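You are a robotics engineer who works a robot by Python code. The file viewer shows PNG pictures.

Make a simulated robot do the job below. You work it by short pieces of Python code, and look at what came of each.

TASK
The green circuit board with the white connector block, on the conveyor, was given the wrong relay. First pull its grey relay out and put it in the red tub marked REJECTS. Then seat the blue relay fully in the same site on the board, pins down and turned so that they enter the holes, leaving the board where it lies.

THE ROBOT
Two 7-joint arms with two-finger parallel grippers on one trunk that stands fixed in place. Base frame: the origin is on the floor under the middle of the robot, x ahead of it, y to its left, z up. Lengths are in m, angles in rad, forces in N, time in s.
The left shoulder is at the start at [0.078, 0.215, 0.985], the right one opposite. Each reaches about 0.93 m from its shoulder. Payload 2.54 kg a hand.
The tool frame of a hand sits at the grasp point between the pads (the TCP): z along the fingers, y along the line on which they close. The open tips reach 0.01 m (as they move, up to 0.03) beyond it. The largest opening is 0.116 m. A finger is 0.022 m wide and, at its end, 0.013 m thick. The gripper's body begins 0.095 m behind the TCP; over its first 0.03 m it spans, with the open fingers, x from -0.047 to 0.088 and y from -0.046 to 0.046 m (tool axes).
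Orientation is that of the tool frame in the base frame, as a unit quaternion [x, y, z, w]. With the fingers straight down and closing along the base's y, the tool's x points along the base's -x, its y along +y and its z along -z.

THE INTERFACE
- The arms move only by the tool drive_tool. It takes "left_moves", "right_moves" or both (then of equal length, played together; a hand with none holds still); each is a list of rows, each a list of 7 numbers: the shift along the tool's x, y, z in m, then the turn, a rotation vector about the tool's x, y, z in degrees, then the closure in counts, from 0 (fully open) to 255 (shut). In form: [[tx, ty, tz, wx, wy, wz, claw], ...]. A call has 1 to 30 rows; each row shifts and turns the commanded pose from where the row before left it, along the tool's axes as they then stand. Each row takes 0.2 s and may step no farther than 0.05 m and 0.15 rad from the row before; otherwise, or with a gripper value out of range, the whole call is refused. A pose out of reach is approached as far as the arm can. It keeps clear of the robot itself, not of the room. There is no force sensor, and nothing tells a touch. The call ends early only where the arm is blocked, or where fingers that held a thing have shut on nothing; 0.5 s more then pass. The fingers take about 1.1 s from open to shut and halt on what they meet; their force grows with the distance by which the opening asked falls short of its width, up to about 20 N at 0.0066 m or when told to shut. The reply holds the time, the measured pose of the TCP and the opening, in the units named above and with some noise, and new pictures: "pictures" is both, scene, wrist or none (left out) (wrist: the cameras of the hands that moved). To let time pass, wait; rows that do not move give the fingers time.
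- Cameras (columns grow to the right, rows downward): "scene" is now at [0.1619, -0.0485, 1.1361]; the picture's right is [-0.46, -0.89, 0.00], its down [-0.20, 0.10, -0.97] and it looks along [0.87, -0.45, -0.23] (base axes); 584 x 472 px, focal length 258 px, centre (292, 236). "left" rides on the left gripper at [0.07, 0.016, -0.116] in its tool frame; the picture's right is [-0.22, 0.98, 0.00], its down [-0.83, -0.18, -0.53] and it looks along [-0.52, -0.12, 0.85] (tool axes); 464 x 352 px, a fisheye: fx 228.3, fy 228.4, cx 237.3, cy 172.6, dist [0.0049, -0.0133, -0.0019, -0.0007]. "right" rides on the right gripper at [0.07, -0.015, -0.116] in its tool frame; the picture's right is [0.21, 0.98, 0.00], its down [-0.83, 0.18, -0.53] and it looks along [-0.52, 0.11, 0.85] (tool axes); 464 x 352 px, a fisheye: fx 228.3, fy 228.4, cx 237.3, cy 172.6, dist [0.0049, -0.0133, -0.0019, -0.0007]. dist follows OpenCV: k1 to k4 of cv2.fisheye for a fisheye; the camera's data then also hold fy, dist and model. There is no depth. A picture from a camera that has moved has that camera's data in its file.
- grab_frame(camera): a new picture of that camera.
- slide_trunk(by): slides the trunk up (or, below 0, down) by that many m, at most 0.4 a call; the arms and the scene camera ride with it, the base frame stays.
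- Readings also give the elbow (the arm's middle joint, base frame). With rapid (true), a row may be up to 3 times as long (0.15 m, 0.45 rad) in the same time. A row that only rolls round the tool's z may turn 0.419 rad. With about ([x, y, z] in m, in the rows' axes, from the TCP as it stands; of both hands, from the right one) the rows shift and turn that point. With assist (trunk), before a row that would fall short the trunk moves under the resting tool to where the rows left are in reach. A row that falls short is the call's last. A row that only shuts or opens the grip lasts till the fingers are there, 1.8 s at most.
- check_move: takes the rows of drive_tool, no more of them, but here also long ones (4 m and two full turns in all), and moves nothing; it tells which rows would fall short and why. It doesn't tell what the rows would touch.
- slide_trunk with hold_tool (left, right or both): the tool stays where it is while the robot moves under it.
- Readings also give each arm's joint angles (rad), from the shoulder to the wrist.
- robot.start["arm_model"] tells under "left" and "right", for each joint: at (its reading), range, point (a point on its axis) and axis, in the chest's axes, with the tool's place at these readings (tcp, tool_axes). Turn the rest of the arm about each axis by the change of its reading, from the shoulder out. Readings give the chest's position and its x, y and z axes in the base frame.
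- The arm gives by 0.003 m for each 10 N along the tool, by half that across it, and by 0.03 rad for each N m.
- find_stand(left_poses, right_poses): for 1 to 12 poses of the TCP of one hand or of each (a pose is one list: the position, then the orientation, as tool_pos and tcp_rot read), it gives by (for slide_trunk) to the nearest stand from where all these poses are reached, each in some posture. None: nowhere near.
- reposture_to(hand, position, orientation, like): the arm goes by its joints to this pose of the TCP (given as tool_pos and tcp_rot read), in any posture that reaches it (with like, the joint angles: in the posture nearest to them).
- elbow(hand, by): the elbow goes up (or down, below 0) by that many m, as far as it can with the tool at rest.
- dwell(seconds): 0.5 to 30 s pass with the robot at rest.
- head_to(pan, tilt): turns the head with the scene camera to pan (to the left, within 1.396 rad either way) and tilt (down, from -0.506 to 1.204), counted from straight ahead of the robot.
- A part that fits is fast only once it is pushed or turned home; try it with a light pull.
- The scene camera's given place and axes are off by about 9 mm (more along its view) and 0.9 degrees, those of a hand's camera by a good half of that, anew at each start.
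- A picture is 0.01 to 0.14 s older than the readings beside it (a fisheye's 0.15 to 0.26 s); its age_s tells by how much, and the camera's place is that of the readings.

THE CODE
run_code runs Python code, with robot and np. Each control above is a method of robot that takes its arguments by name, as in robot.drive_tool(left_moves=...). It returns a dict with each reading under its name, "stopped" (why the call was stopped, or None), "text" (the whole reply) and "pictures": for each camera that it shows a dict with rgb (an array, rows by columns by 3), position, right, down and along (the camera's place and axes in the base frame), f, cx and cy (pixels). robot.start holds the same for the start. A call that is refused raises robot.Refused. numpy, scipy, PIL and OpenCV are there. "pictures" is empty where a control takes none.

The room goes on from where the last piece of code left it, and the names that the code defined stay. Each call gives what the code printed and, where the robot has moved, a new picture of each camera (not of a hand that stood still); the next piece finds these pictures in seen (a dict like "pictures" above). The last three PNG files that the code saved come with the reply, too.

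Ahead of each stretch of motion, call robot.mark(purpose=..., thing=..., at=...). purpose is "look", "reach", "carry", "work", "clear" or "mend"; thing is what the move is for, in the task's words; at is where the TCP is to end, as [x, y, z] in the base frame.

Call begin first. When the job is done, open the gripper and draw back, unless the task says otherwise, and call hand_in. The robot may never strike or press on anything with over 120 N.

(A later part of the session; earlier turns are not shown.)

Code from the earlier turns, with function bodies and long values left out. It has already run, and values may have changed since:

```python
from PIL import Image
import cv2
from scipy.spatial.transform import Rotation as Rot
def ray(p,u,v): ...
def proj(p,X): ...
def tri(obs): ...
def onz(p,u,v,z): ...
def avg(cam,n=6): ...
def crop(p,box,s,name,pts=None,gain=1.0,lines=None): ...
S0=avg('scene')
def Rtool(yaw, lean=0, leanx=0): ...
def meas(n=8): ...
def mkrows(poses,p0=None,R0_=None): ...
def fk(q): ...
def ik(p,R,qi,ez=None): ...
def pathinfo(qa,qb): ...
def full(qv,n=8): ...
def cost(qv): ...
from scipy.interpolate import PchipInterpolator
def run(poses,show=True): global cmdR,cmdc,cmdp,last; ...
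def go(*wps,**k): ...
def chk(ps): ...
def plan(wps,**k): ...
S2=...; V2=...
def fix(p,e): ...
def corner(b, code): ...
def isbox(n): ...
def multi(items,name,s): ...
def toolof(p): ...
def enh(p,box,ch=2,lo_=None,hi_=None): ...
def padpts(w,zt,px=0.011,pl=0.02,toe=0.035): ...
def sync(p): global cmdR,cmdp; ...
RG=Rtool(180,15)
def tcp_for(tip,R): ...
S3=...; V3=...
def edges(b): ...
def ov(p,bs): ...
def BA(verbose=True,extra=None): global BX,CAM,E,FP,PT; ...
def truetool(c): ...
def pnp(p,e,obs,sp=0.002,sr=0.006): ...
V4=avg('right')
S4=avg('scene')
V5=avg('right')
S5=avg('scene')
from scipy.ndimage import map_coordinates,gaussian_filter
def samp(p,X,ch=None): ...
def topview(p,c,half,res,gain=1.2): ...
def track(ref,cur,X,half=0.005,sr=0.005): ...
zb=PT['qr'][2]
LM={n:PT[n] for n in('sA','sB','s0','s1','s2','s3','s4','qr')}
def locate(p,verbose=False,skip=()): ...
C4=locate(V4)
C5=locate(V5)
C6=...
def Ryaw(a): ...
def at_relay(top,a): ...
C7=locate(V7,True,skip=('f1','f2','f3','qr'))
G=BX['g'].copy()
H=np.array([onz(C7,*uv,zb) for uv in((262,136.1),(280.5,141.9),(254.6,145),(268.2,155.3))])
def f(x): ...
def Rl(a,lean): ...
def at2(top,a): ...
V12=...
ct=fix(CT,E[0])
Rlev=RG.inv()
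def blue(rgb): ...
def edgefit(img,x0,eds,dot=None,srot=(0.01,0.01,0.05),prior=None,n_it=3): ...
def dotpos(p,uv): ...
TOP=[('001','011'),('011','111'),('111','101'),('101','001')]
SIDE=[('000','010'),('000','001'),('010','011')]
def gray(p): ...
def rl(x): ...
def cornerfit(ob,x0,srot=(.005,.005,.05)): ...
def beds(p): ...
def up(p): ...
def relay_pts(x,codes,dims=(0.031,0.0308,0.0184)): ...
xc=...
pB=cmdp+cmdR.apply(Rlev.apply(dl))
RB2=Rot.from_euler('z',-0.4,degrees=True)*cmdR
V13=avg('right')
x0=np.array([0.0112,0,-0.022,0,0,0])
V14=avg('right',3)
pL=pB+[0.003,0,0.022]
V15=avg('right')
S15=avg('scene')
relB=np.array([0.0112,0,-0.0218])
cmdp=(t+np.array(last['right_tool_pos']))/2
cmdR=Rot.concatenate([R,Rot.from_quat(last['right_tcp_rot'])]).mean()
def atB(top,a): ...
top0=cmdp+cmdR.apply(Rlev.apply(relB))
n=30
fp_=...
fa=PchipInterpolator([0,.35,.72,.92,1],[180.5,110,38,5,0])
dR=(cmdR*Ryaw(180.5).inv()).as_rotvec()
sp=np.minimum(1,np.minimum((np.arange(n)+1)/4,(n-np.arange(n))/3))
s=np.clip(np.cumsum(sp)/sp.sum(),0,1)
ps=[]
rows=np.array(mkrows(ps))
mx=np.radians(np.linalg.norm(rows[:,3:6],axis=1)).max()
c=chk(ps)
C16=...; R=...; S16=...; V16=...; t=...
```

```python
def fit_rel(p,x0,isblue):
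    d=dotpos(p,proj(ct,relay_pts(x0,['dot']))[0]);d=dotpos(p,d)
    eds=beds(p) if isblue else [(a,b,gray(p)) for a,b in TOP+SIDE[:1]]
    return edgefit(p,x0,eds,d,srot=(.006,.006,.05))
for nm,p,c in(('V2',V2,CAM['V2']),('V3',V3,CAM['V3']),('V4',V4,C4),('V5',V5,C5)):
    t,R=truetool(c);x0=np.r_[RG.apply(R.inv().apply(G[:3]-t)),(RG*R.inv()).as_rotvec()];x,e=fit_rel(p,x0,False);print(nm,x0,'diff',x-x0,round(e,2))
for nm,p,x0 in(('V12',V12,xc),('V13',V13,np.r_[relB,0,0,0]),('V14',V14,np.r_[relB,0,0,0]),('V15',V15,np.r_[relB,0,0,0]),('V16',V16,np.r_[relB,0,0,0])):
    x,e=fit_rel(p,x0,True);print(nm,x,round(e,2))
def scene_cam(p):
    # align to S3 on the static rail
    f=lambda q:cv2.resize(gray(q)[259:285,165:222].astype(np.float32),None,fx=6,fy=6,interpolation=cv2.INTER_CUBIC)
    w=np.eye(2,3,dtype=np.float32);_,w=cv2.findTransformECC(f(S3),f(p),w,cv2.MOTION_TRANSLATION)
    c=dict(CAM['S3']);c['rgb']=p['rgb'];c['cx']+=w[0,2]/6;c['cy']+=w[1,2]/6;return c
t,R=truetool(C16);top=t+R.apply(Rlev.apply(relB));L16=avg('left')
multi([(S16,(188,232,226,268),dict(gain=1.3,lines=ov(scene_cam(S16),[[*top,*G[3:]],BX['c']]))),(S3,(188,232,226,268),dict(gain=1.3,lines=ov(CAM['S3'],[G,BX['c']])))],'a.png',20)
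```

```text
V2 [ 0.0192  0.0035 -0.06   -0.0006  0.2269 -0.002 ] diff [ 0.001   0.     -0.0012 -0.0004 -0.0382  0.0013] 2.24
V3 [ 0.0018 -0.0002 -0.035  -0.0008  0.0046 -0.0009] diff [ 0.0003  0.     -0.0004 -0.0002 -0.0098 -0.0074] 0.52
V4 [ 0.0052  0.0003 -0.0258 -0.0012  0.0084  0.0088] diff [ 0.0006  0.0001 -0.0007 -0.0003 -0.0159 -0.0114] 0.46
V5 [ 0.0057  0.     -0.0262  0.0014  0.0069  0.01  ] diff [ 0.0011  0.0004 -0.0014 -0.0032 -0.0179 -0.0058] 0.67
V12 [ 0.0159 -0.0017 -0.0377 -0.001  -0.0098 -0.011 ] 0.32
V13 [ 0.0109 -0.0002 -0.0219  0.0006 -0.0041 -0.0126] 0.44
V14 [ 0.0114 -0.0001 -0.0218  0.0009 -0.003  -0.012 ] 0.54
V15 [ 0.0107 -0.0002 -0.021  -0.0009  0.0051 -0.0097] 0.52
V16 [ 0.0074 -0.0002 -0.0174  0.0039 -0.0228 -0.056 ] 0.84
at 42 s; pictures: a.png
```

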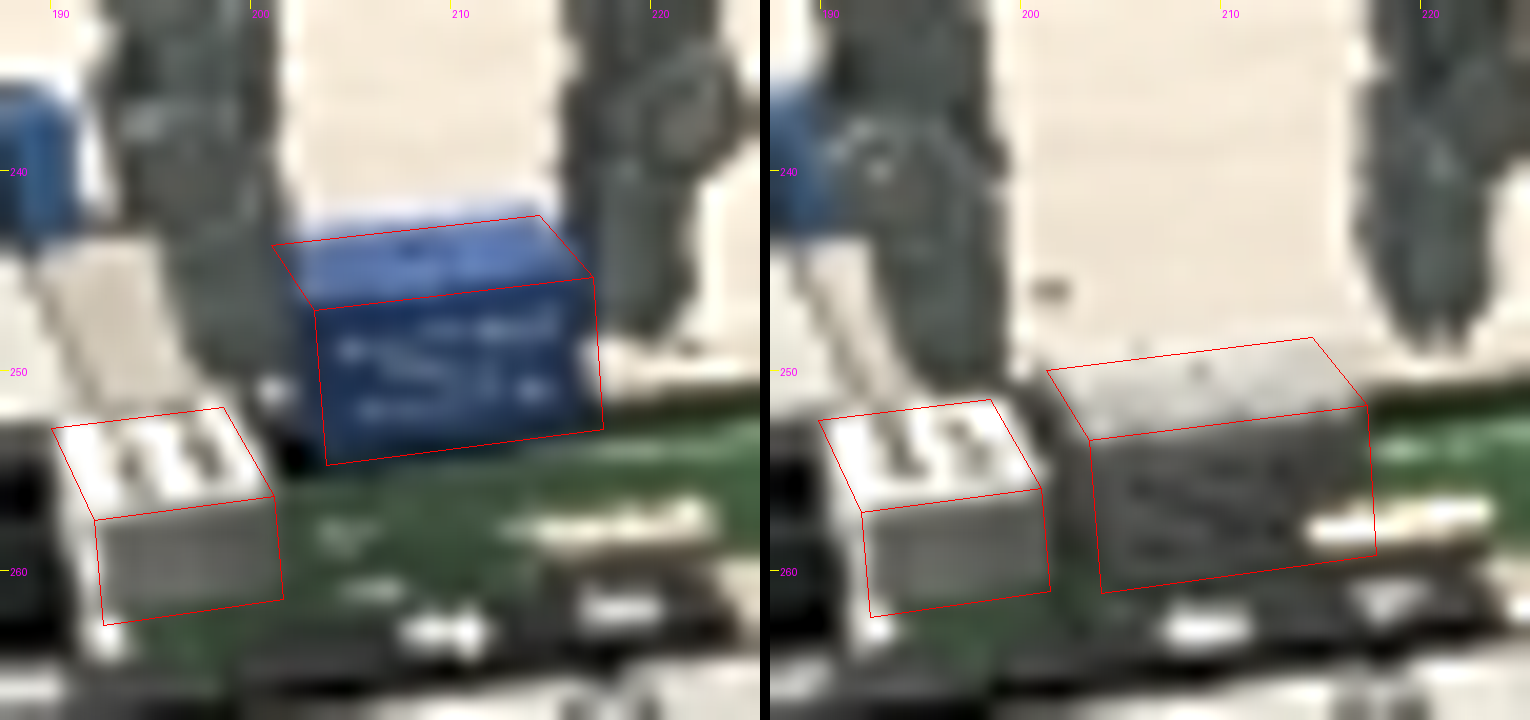

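```python
relB=np.array([0.0108,-0.0001,-0.0214]);site=np.array([0.7640,-0.1468,G[2]])
dot0=dotpos(V16,(223,166))
def state(p):
    c=locate(p,True,skip=('f1','f2','f3'));t,R=truetool(c);e=t+R.apply(Rlev.apply(relB))-site;re=(R*RG.inv()).as_rotvec()
    d=dotpos(p,dotpos(p,dot0))
    print('tool',t,'rot',np.degrees(re).round(2),'relay-site mm',(e*1000).round(2),'dot shift',(d-dot0).round(2));return c,e,re
def corrected(e,re):
    dR=Rot.from_rotvec(-re);arm=cmdR.apply(Rlev.apply(relB));return cmdp+arm-e-dR.apply(arm),dR*cmdR
c,e,re=state(V16)
p,R=corrected(e-[0,0,0.0056],re*0.8)
robot.mark(purpose='carry',thing='blue relay to its site on the board',at=p.tolist())
go((p,R,199),v=0.004)
V17=avg('right');S17=avg('scene');C17,e,re=state(V17)
crop(V17,(175,100,290,195),9,'a.png',gain=1.5,lines=ov(C17,[G]))
```

```text
11 res [0.03 0.01 0.04 0.13 0.13 0.09 0.12 0.65 0.38 0.01 0.07]
tool [ 0.7523 -0.1469  1.0035] rot [-0.14  0.11 -0.48] relay-site mm [-0.9  -0.34 16.72] dot shift [0. 0.]
t 43.2 cmd [ 0.7536 -0.1471  0.9917] meas [0.7551, -0.1482, 0.9917] rot err [-0.14  0.16 -0.16] w 0.0307 q [2.11, 0.185, -2.129, 0.686, 2.135, -1.485, 0.394] chest [0.0477, 0.0, 0.9849]
12 res [0.06 0.09 0.2  0.02 0.09 0.04 0.08 0.43 0.53 0.32 0.03 0.09]
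tool [ 0.7546 -0.1464  0.9931] rot [-0.14  0.03  0.06] relay-site mm [1.41 0.24 6.33] dot shift [ 0.01 -0.  ]
at 43 s; pictures: scene, right, a.png
```

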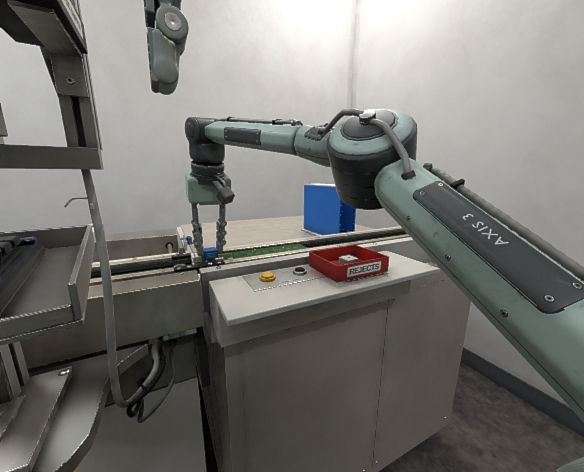

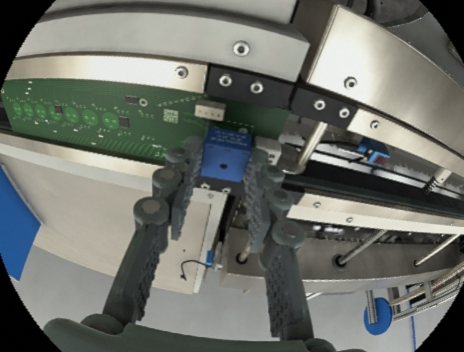

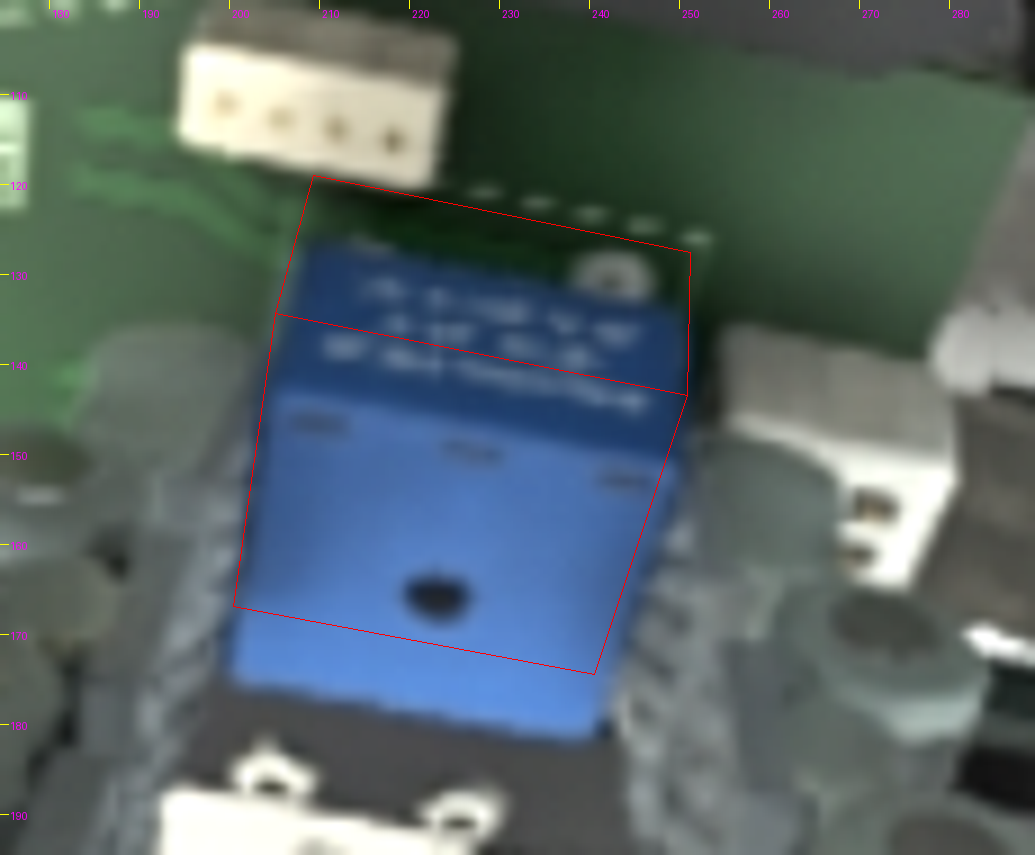

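```python
p=cmdp-(e-[0,0,0.0042])
robot.mark(purpose='carry',thing='blue relay to its site on the board',at=p.tolist())
run([(p,cmdR,199)])
V18=avg('right');C18,e,re=state(V18)
crop(V18,(175,100,290,195),9,'a.png',gain=1.5,lines=ov(C18,[G]))
```

```text
t 43.9 cmd [ 0.7521 -0.1473  0.9895] meas [0.7533, -0.1467, 0.9902] rot err [-0.16  0.16 -0.04] w 0.0307 q [2.115, 0.195, -2.129, 0.71, 2.133, -1.477, 0.405] chest [0.0476, 0.0001, 0.9849]
12 res [0.05 0.1  0.15 0.09 0.24 0.08 0.02 0.41 0.46 0.31 0.04 0.09]
tool [ 0.7531 -0.147   0.9907] rot [-0.16  0.04  0.02] relay-site mm [-0.16 -0.4   3.96] dot shift [ 0.01 -0.04]
at 44 s; pictures: scene, a.png
```

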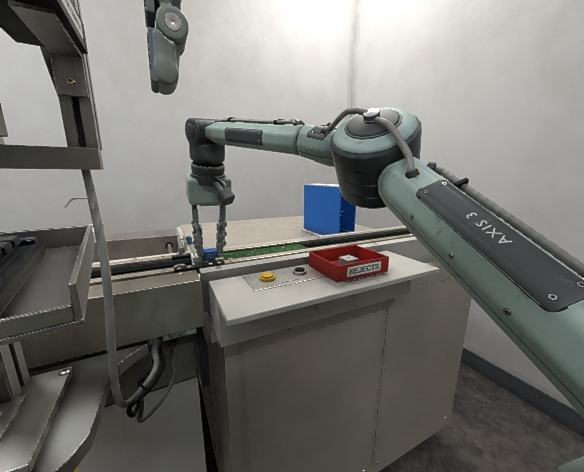

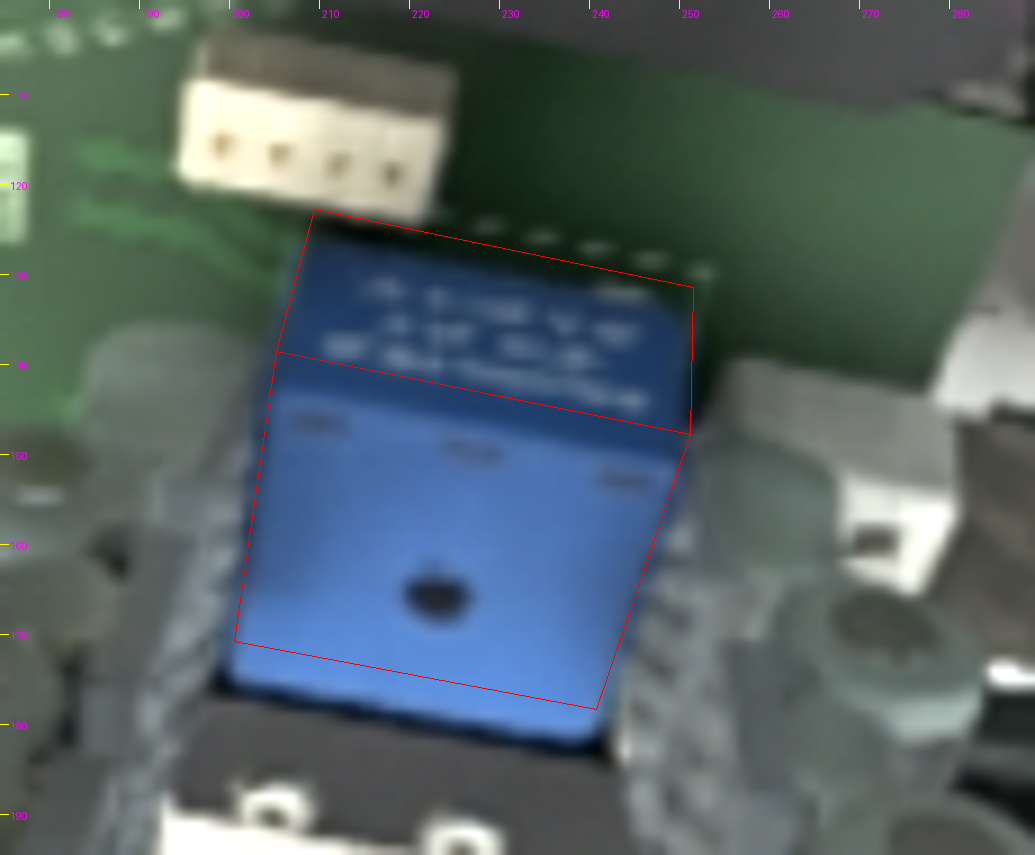

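```python
p0=cmdp.copy()
robot.mark(purpose='work',thing='blue relay',at=(p0+[0.0001,0.0004,-0.0048]).tolist())
run([(p0+[0.0001,0.0004,-0.001],cmdR,199),(p0+[0.0001,0.0004,-0.003],cmdR,199),(p0+[0.0001,0.0004,-0.0048],cmdR,199)])
V19=avg('right');S19=avg('scene');C19,e,re=state(V19)
crop(V19,(175,100,290,195),9,'a.png',gain=1.5,lines=ov(C19,[G]),pts=proj(C19,PT['gd']))
crop(S19,(188,236,226,268),20,'b.png',gain=1.3,lines=ov(scene_cam(S19),[G,BX['c']]))
```

```text
t 44.6 cmd [ 0.7522 -0.1469  0.9847] meas [0.7535, -0.147, 0.9904] rot err [-0.01 -0.09 -0.26] w 0.0307 q [2.115, 0.199, -2.126, 0.719, 2.129, -1.471, 0.41] chest [0.048, -0.0008, 0.9852]
12 res [0.08 0.07 0.18 0.14 0.24 0.06 0.19 0.25 0.4  0.2  0.05 0.5 ]
tool [ 0.7526 -0.1466  0.9905] rot [-0.1  -0.07 -0.09] relay-site mm [-0.6   0.09  3.8 ] dot shift [ 0.11 -0.06]
at 45 s; pictures: scene, a.png, b.png
```

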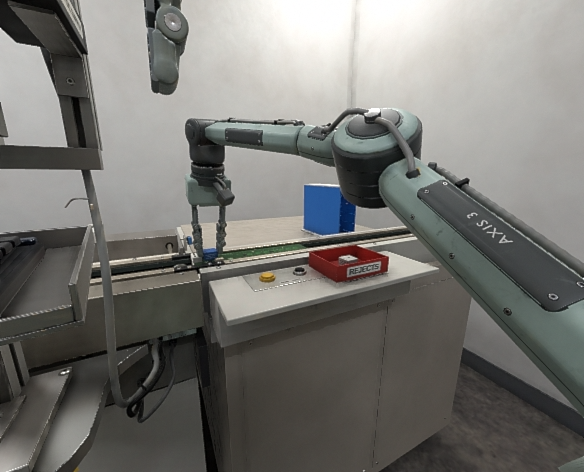

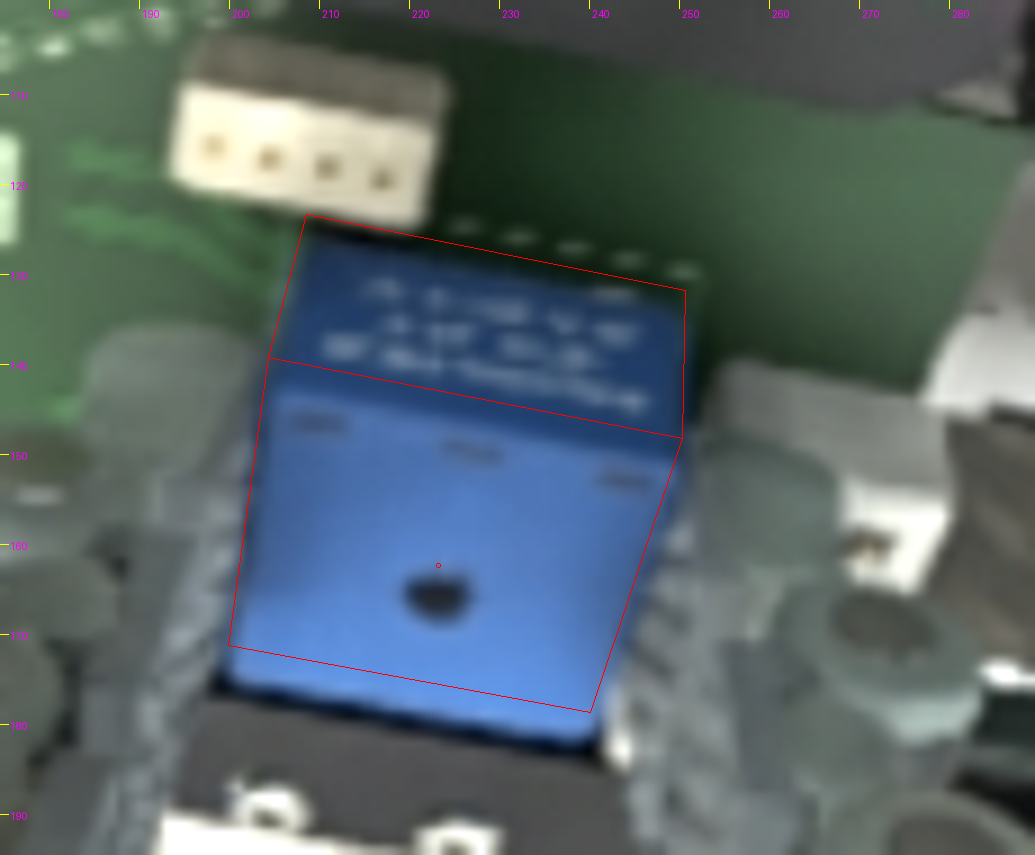

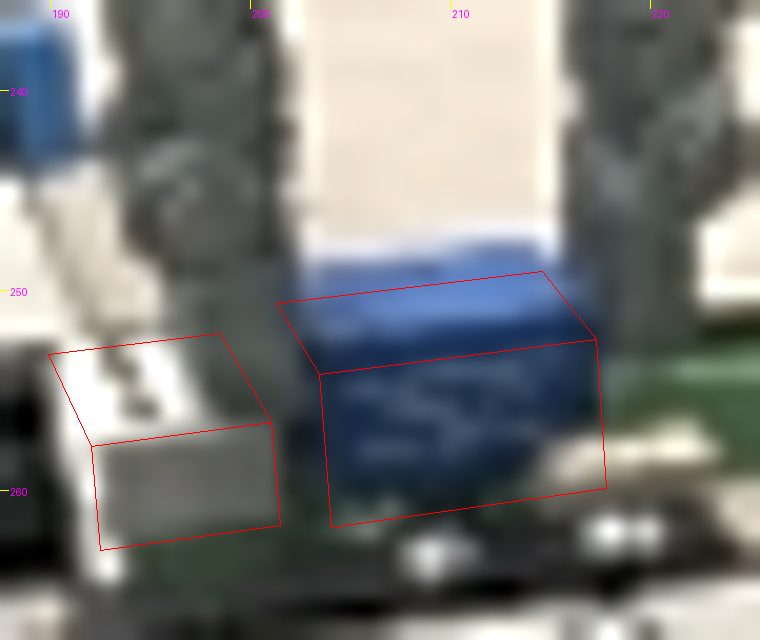

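```python
def lin(p,ch=None):
    g=(p['rgb'].astype(float)/255)**2.2;return g@[.3,.59,.11] if ch is None else g[...,ch]
def edge_z(p,x,zc,yr=(-0.157,-0.136),f=gray):
    c=scene_cam(p);zs=zc+np.arange(-0.005,0.00501,0.0002);ys=np.linspace(*yr,40);I=f(p)
    pr=np.array([map_coordinates(I,proj(c,np.c_[np.full(40,x),ys,np.full(40,z)])[:,::-1].T,order=1).mean() for z in zs])
    gr=np.abs(np.gradient(pr));m=gr>.5*gr.max();return round((np.sum(zs[m]*gr[m])/gr[m].sum()-G[2])*1000,2)
for f in(gray,lin):
    print('grey near',[edge_z(p,G[0]-.0155,G[2],f=f) for p in(S0,S2,S3,S4,S5)])
    print('blue near',[edge_z(p,G[0]-.0155+dx,G[2]+dz,f=f) for p,dx,dz in((S16,-.0009,.0167),(S17,.0014,.0063),(S19,-.0006,.0038))],'far',[edge_z(p,G[0]+.0155+dx,G[2]+dz,f=f) for p,dx,dz in((S16,-.0009,.0167),(S17,.0014,.0063),(S19,-.0006,.0038))])
for nm,p,c in(('V2',V2,CAM['V2']),('V3',V3,CAM['V3']),('V4',V4,C4),('V5',V5,C5)):
    d=dotpos(p,dotpos(p,proj(c,PT['gd'])[0]));print(nm,((onz(c,*d,PT['gd'][2])-PT['gd'])*1000).round(2))
for h in(3.4,3.8,4.2,4.6):print(h,((onz(C19,*dotpos(V19,dot0),PT['gd'][2]+h/1000)-PT['gd'])*1000).round(2))
for nm,c in(('V6',C6),('V7',C7),('V16',C16),('V17',C17),('V18',C18),('V19',C19)):
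    print(nm,[((onz(c,*track(C4,c,LM[k],0.005,0.002)[0],LM[k][2])-LM[k])*1000).round(2)[:2].tolist() for k in('qr','beige','ring','chip')])
ims=[topview(c,np.r_[G[:2],z],0.024,0.0001,1.5) for c,z in((C4,G[2]),(C19,G[2]+.0038),(C6,zb),(C7,zb),(C16,zb),(C19,zb))]
for im in ims:
    for k in(240-155,240,240+155):im[k,::4]=255;im[::4,k]=255
Image.fromarray(np.vstack([np.hstack(ims[:3]),np.hstack(ims[3:])])).save('a.png')
```

```text
grey near [np.float64(-0.27), np.float64(-0.4), np.float64(-0.18), np.float64(-0.4), np.float64(0.57)]
blue near [np.float64(16.09), np.float64(5.34), np.float64(3.99)] far [np.float64(17.25), np.float64(5.78), np.float64(4.31)]
grey near [np.float64(-0.07), np.float64(-0.03), np.float64(0.18), np.float64(-0.05), np.float64(1.66)]
blue near [np.float64(16.59), np.float64(6.08), np.float64(4.3)] far [np.float64(17.55), np.float64(5.91), np.float64(4.5)]
V2 [0.01 0.04 0.  ]
V3 [0.13 0.03 0.  ]
V4 [ 0.17 -0.06  0.  ]
V5 [0.12 0.15 0.  ]
3.4 [0.01 0.35 3.4 ]
3.8 [-0.4   0.33  3.8 ]
4.2 [-0.81  0.3   4.2 ]
4.6 [-1.22  0.27  4.6 ]
V6 [[0.35, -0.08], [0.48, 0.13], [0.14, 0.03], [0.18, -0.05]]
V7 [[2.0, 1.0], [0.51, 0.35], [0.28, -0.49], [0.03, -1.05]]
V16 [[0.47, 0.05], [0.57, 0.16], [0.33, 0.01], [0.12, -0.1]]
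V17 [[0.29, -0.02], [0.47, 0.27], [0.22, 0.12], [0.08, 0.15]]
V18 [[0.29, 0.01], [0.39, 0.21], [0.24, 0.08], [0.09, 0.13]]
V19 [[0.2, 0.13], [0.33, 0.03], [0.06, 0.11], [-0.15, -0.11]]
at 45 s; pictures: a.png
```

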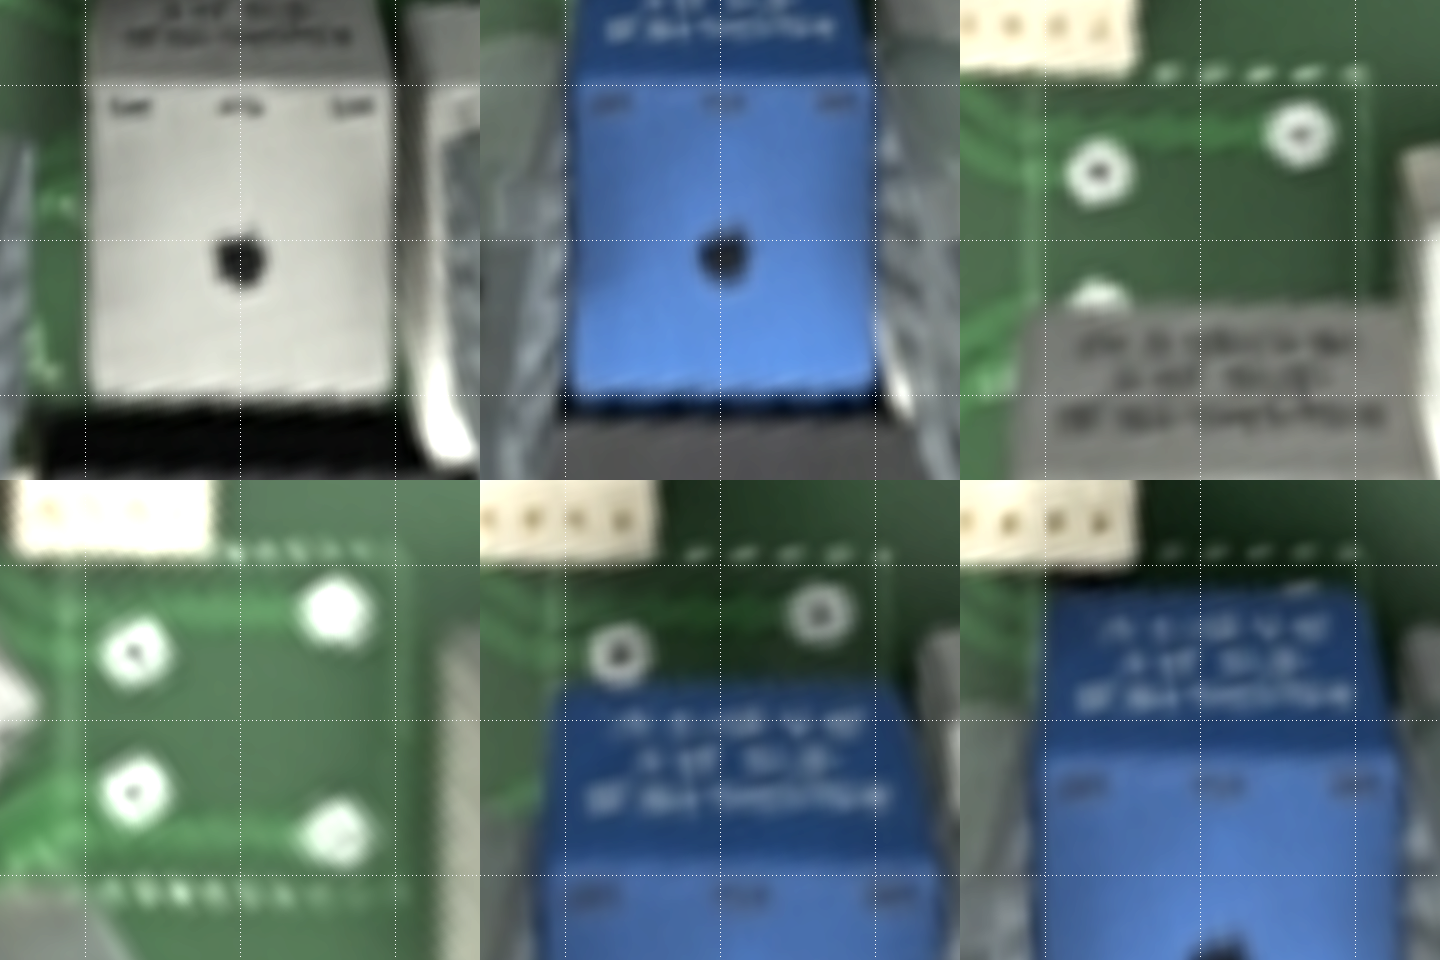

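```python
p=cmdp+[0.0006,0,0.004]
robot.mark(purpose='work',thing='blue relay',at=p.tolist())
run([(p,cmdR,199)])
V20=avg('right');S20=avg('scene');C20,e,re=state(V20)
print([edge_z(S20,G[0]-.0155,G[2]+.0035,f=f) for f in(gray,lin)],((onz(C20,*dotpos(V20,dot0),PT['gd'][2]+e[2])-PT['gd'])*1000).round(2))
crop(V20,(175,100,290,195),9,'a.png',gain=1.5,lines=ov(C20,[G]),pts=proj(C20,PT['gd']))
```

```text
t 45.1 cmd [ 0.7528 -0.1469  0.9887] meas [0.7536, -0.1467, 0.9905] rot err [-0.03  0.27 -0.14] w 0.0307 q [2.114, 0.192, -2.124, 0.707, 2.129, -1.48, 0.405] chest [0.0484, -0.0008, 0.985]
12 res [0.02 0.05 0.2  0.02 0.16 0.14 0.15 0.13 0.53 0.19 0.1  0.3 ]
tool [ 0.7526 -0.1465  0.9903] rot [ 0.    0.08 -0.07] relay-site mm [-0.59  0.18  3.53] dot shift [0.01 0.  ]
[np.float64(3.6), np.float64(4.4)] [-0.31  0.36  3.53]
at 45 s; pictures: scene, a.png
```

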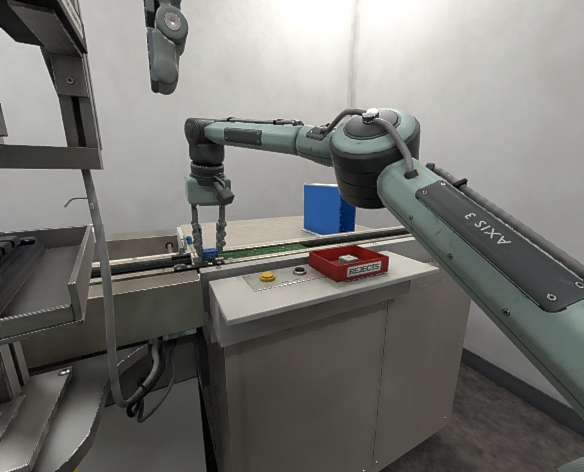

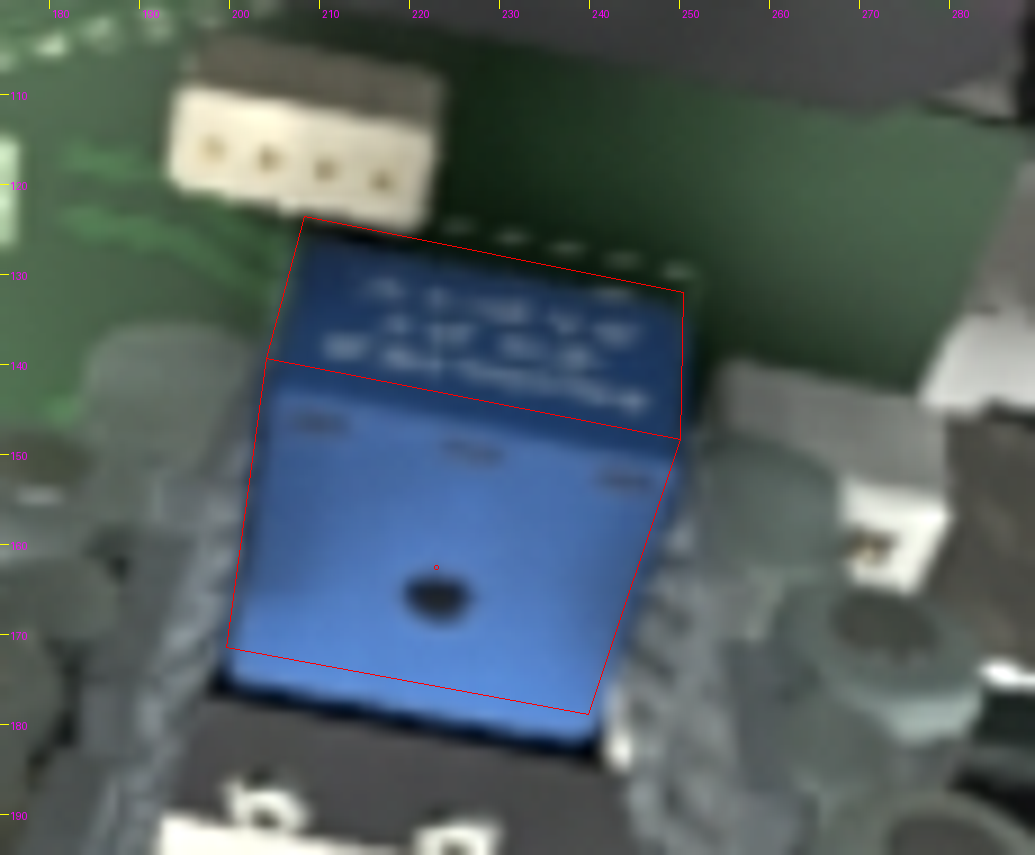

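```python
L20=avg('left')
def tips(c,w=0.0307):
    t,R=truetool(c);return t+R.apply(np.array([[0.0105,sy*(w/2+0.0078+0.0058*np.cos(a)),0.0232+0.0058*np.sin(a)] for sy in(1,-1) for a in np.linspace(0,np.pi,5)]))
def gam(p):
    q=dict(p);q['rgb']=(255*(p['rgb']/255.)**.6).astype(np.uint8);return q
multi([(gam(p),(190,240,226,266),dict(pts=proj(scene_cam(p),tips(c)),lines=ov(scene_cam(p),[BX['c']]))) for p,c in((S17,C17),(S20,C20))],'a.png',21)
multi([(gam(p),(190,240,226,266)) for p in(S17,S20)],'b.png',21)
multi([(gam(V20),(225,120,285,170)),(L20,(195,235,250,285))],'c.png',13)
print(tips(C20)[2])
```

```text
[ 0.75   -0.1233  0.9596]
at 45 s; pictures: a.png, b.png, c.png
```

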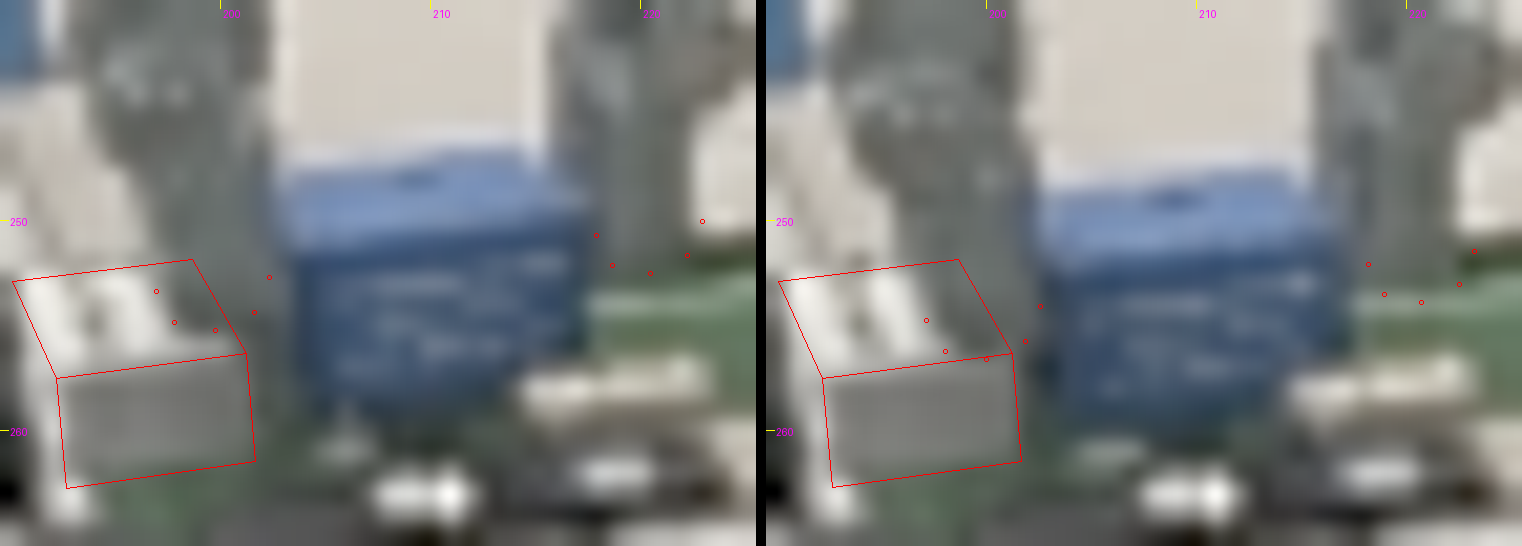

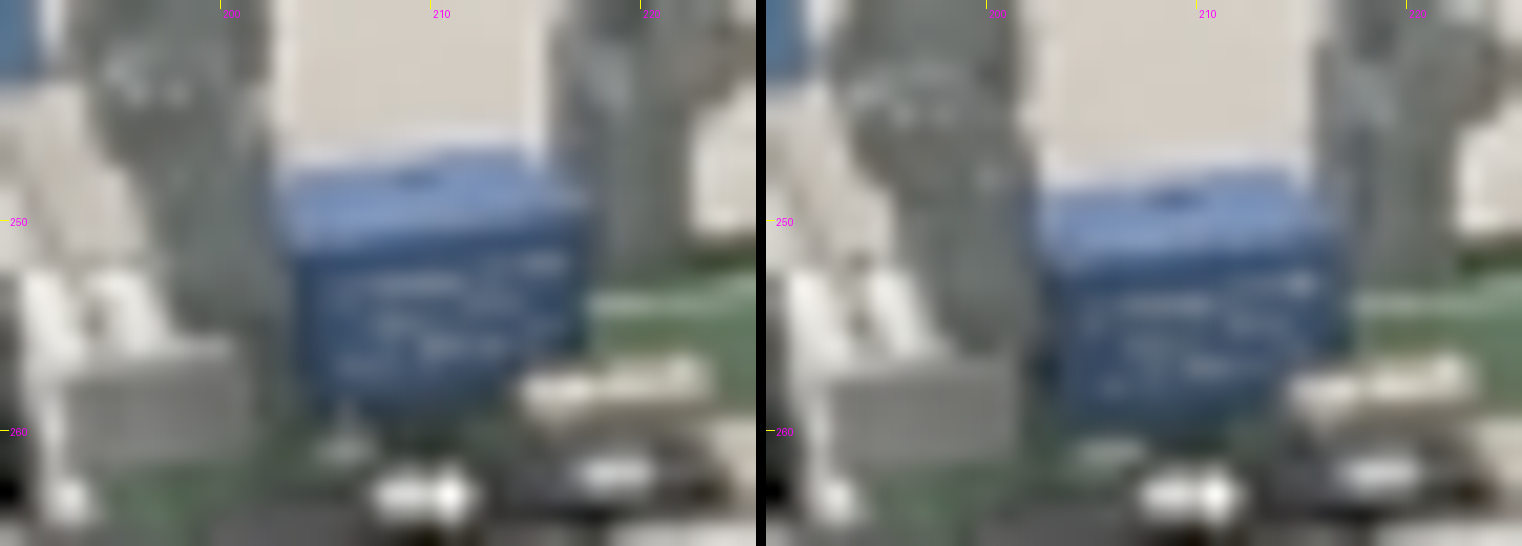

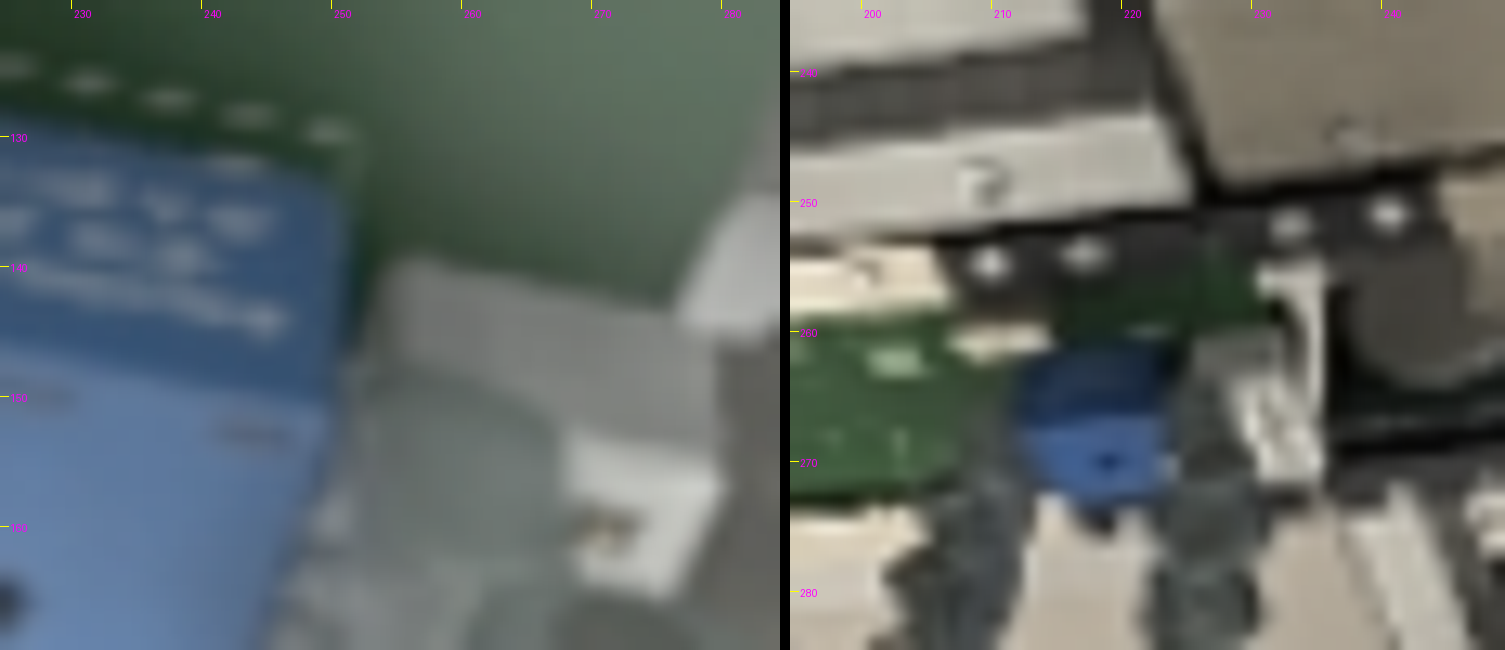

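```python
def step(d,claw=199,purpose='work',n=1):
    global Vn,Sn,Cn,e,re
    p0=cmdp.copy();d=np.array(d)/1000
    robot.mark(purpose=purpose,thing='blue relay',at=(p0+d).tolist())
    run([(p0+d*(i+1)/n,cmdR,claw) for i in range(n)])
    Vn=avg('right');Sn=avg('scene');Cn,e,re=state(Vn);dd=dotpos(Vn,dotpos(Vn,dot0))
    print('scene h',[edge_z(Sn,G[0]-.0155,G[2]+max(e[2],0),f=f) for f in(gray,lin)],'dot at h',((onz(Cn,*dd,PT['gd'][2]+e[2])-PT['gd'])*1000).round(2),'dot at 0',((onz(Cn,*dd,PT['gd'][2])-PT['gd'])*1000).round(2))
    crop(Vn,(175,100,290,195),9,'a.png',gain=1.5,lines=ov(Cn,[G]),pts=proj(Cn,PT['gd']))
step([1.0,-0.1,0])
```

```text
t 45.4 cmd [ 0.7538 -0.147   0.9887] meas [0.7537, -0.1466, 0.9905] rot err [-0.03  0.27 -0.14] w 0.0307 q [2.112, 0.192, -2.124, 0.705, 2.129, -1.48, 0.403] chest [0.0483, -0.0008, 0.9851]
12 res [0.05 0.14 0.07 0.12 0.07 0.01 0.11 0.31 0.44 0.19 0.07 0.25]
tool [ 0.7526 -0.1461  0.9906] rot [-0.14  0.06 -0.01] relay-site mm [-0.62  0.56  3.8 ] dot shift [ 0. -0.]
scene h [np.float64(3.99), np.float64(4.31)] dot at h [-0.34  0.74  3.8 ] dot at 0 [3.53 0.99 0.  ]
at 45 s; pictures: scene, a.png
```

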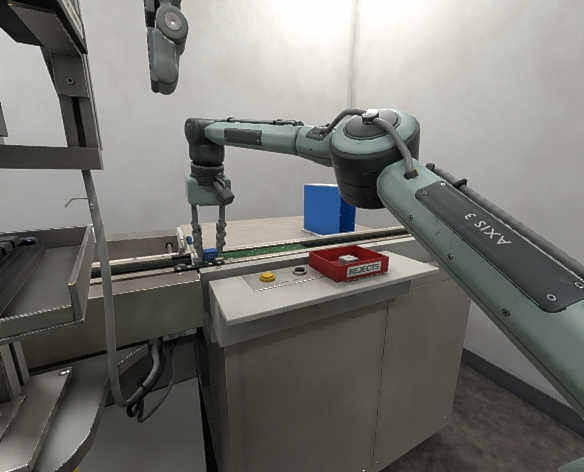

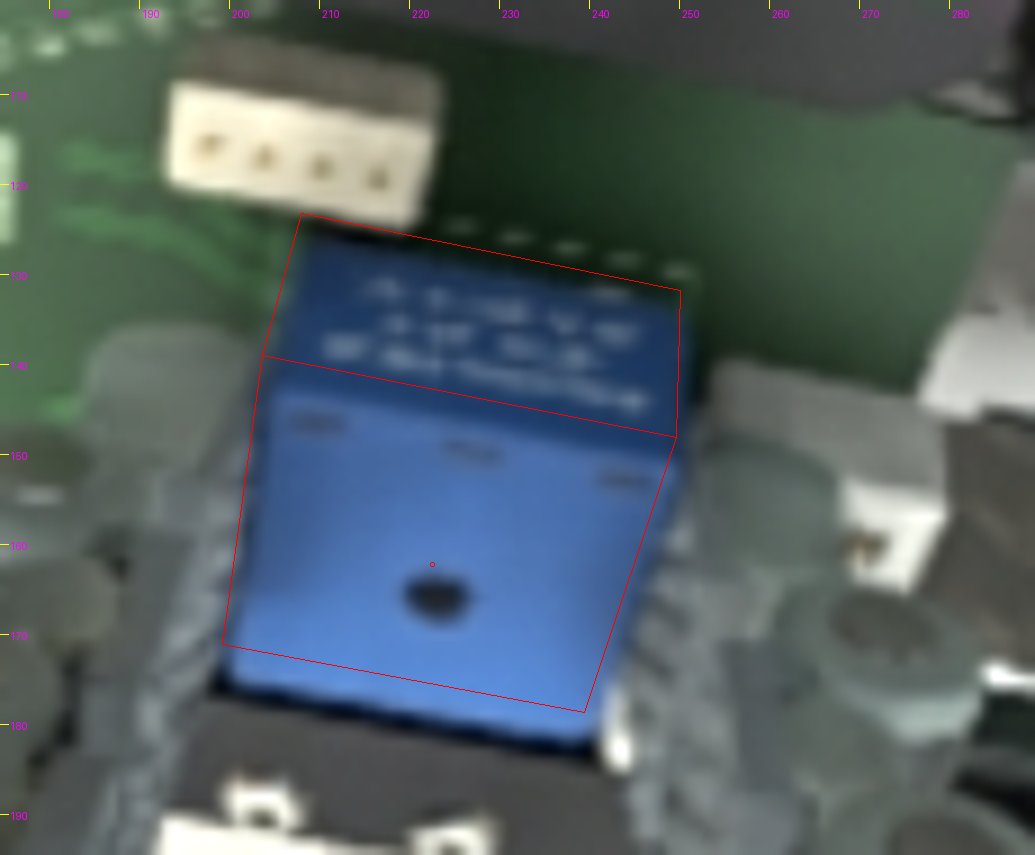

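```python
def look():
    global Vn,Sn,Cn,e,re
    Vn=avg('right');Sn=avg('scene');Cn,e,re=state(Vn);dd=dotpos(Vn,dotpos(Vn,dot0))
    print('scene h',[edge_z(Sn,G[0]-.0155,G[2]+max(e[2],0),f=f) for f in(gray,lin)],'dot at h',((onz(Cn,*dd,PT['gd'][2]+e[2])-PT['gd'])*1000).round(2),'dot at 0',((onz(Cn,*dd,PT['gd'][2])-PT['gd'])*1000).round(2))
    print('board',[((onz(Cn,*track(C4,Cn,LM[k],0.005,0.002)[0],LM[k][2])-LM[k])*1000).round(2)[:2].tolist() for k in('qr','beige','ring','chip','s1','s2')])
    crop(Vn,(175,100,290,195),9,'a.png',gain=1.5,lines=ov(Cn,[G]),pts=proj(Cn,PT['gd']))
r=robot.dwell(seconds=0.5);print(r['time'],r['right_tool_pos'],r['right_joint angles'],r['chest position'])
look()
for p in(V17,V18,V19,V20,Vn):print(toolof(p)[0])
```

```text
45.9 [0.7537, -0.1466, 0.9905] [2.112, 0.192, -2.124, 0.703, 2.131, -1.482, 0.401] [0.0482, -0.0007, 0.9851]
12 res [0.06 0.11 0.08 0.12 0.07 0.04 0.08 0.33 0.46 0.22 0.05 0.29]
tool [ 0.7527 -0.1462  0.9905] rot [-0.04  0.09  0.09] relay-site mm [-0.56  0.55  3.75] dot shift [-0. -0.]
scene h [np.float64(3.93), np.float64(4.24)] dot at h [-0.28  0.72  3.75] dot at 0 [3.53 0.98 0.  ]
board [[0.28, 0.01], [0.38, 0.03], [0.19, 0.04], [0.02, 0.09], [-0.12, -0.04], [-0.0, 0.02]]
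[ 0.755  -0.1467  0.9924]
[ 0.7537 -0.1452  0.9902]
[ 0.7537 -0.1458  0.9899]
[ 0.7527 -0.1454  0.989 ]
[ 0.7523 -0.1452  0.9902]
at 46 s; pictures: scene, a.png
```

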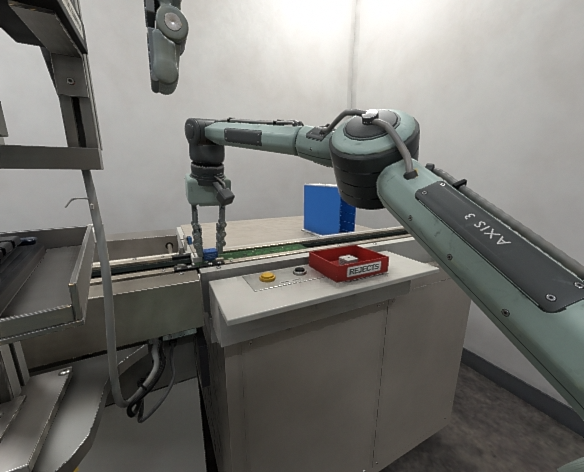

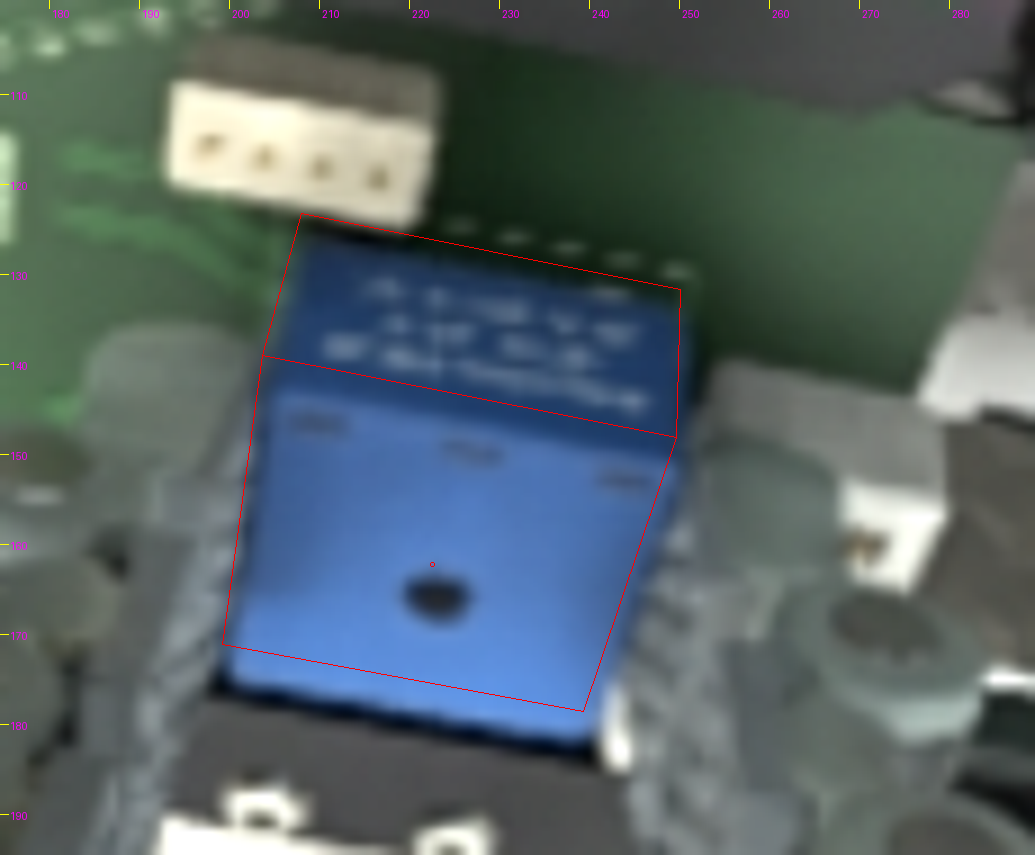

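```python
def step(d,claw=199,purpose='work',n=2):
    p0=cmdp.copy();d=np.array(d)/1000
    robot.mark(purpose=purpose,thing='blue relay',at=(p0+d).tolist())
    run([(p0+d*(i+1)/n,cmdR,claw) for i in range(n)]);look()
step([0.8,-0.7,-0.3])
```

```text
t 46.6 cmd [ 0.7546 -0.1477  0.9884] meas [0.7554, -0.1458, 0.9905] rot err [ 0.09  0.27 -0.13] w 0.0307 q [2.105, 0.188, -2.121, 0.684, 2.129, -1.487, 0.393] chest [0.0482, -0.0007, 0.9851]
12 res [0.02 0.04 0.07 0.04 0.13 0.07 0.08 0.5  0.59 0.31 0.05 0.12]
tool [ 0.7539 -0.1466  0.9908] rot [0.   0.22 0.12] relay-site mm [0.61 0.15 4.01] dot shift [ 0. -0.]
scene h [np.float64(4.23), np.float64(5.11)] dot at h [0.89 0.33 4.01] dot at 0 [4.96 0.62 0.  ]
board [[0.41, 0.12], [0.49, 0.14], [0.26, 0.08], [0.03, 0.01], [0.01, -0.01], [-0.06, 0.01]]
at 47 s; pictures: scene, a.png
```

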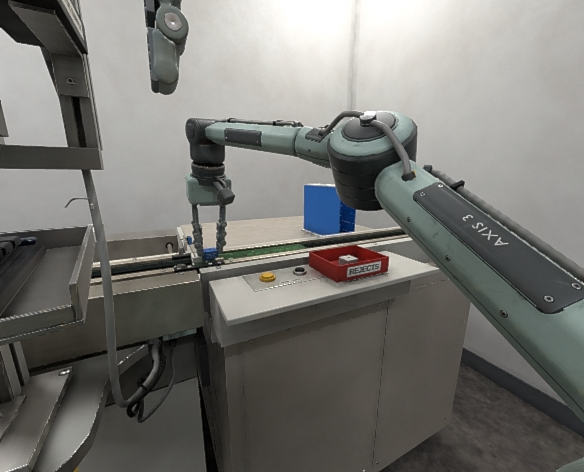

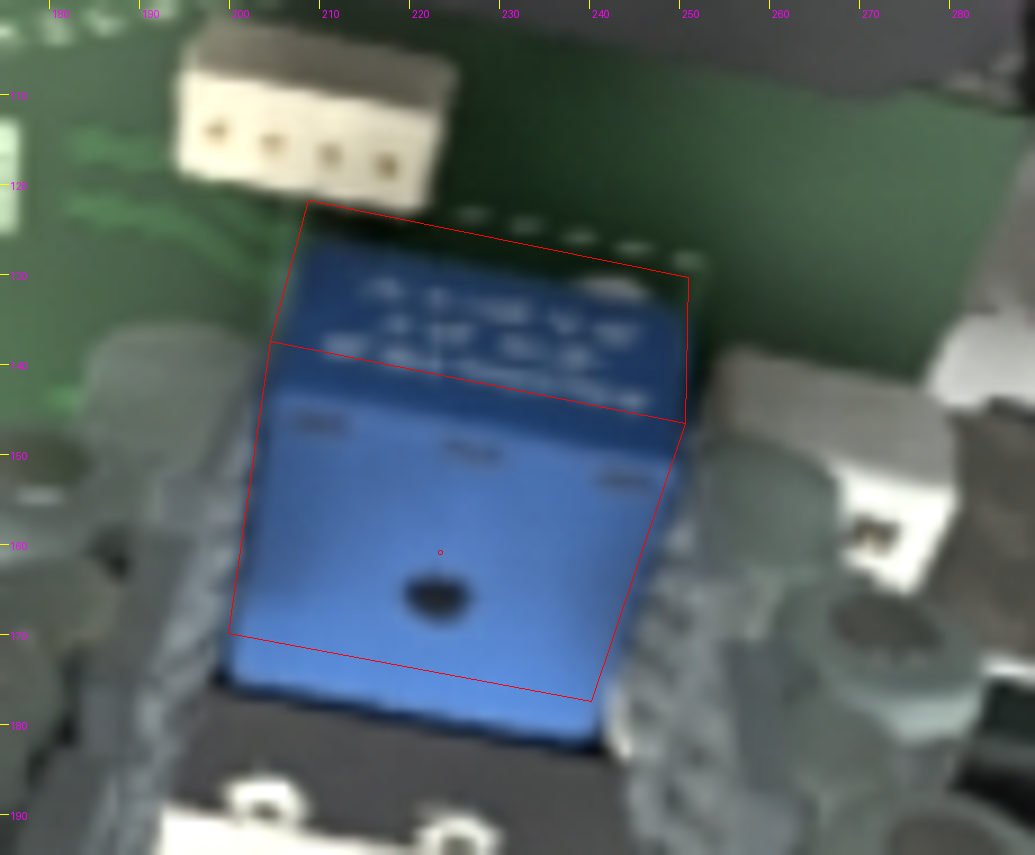

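```python
step([-0.3,-0.1,-2.5])
```

```text
t 47.2 cmd [ 0.7543 -0.1478  0.9859] meas [0.7551, -0.1459, 0.9904] rot err [ 0.1  -0.09 -0.24] w 0.0307 q [2.108, 0.195, -2.119, 0.703, 2.126, -1.475, 0.403] chest [0.0479, -0.0008, 0.9852]
12 res [0.08 0.01 0.21 0.1  0.06 0.04 0.12 0.29 0.46 0.19 0.08 0.17]
tool [ 0.7544 -0.1473  0.9909] rot [0.08 0.06 0.06] relay-site mm [ 1.18 -0.52  4.14] dot shift [ 0.01 -0.  ]
scene h [np.float64(4.35), np.float64(5.05)] dot at h [ 1.45 -0.35  4.14] dot at 0 [ 5.66 -0.05  0.  ]
board [[0.23, -0.0], [0.38, 0.18], [0.12, 0.05], [0.0, 0.1], [-0.1, -0.03], [0.02, 0.03]]
at 47 s; pictures: scene, a.png
```

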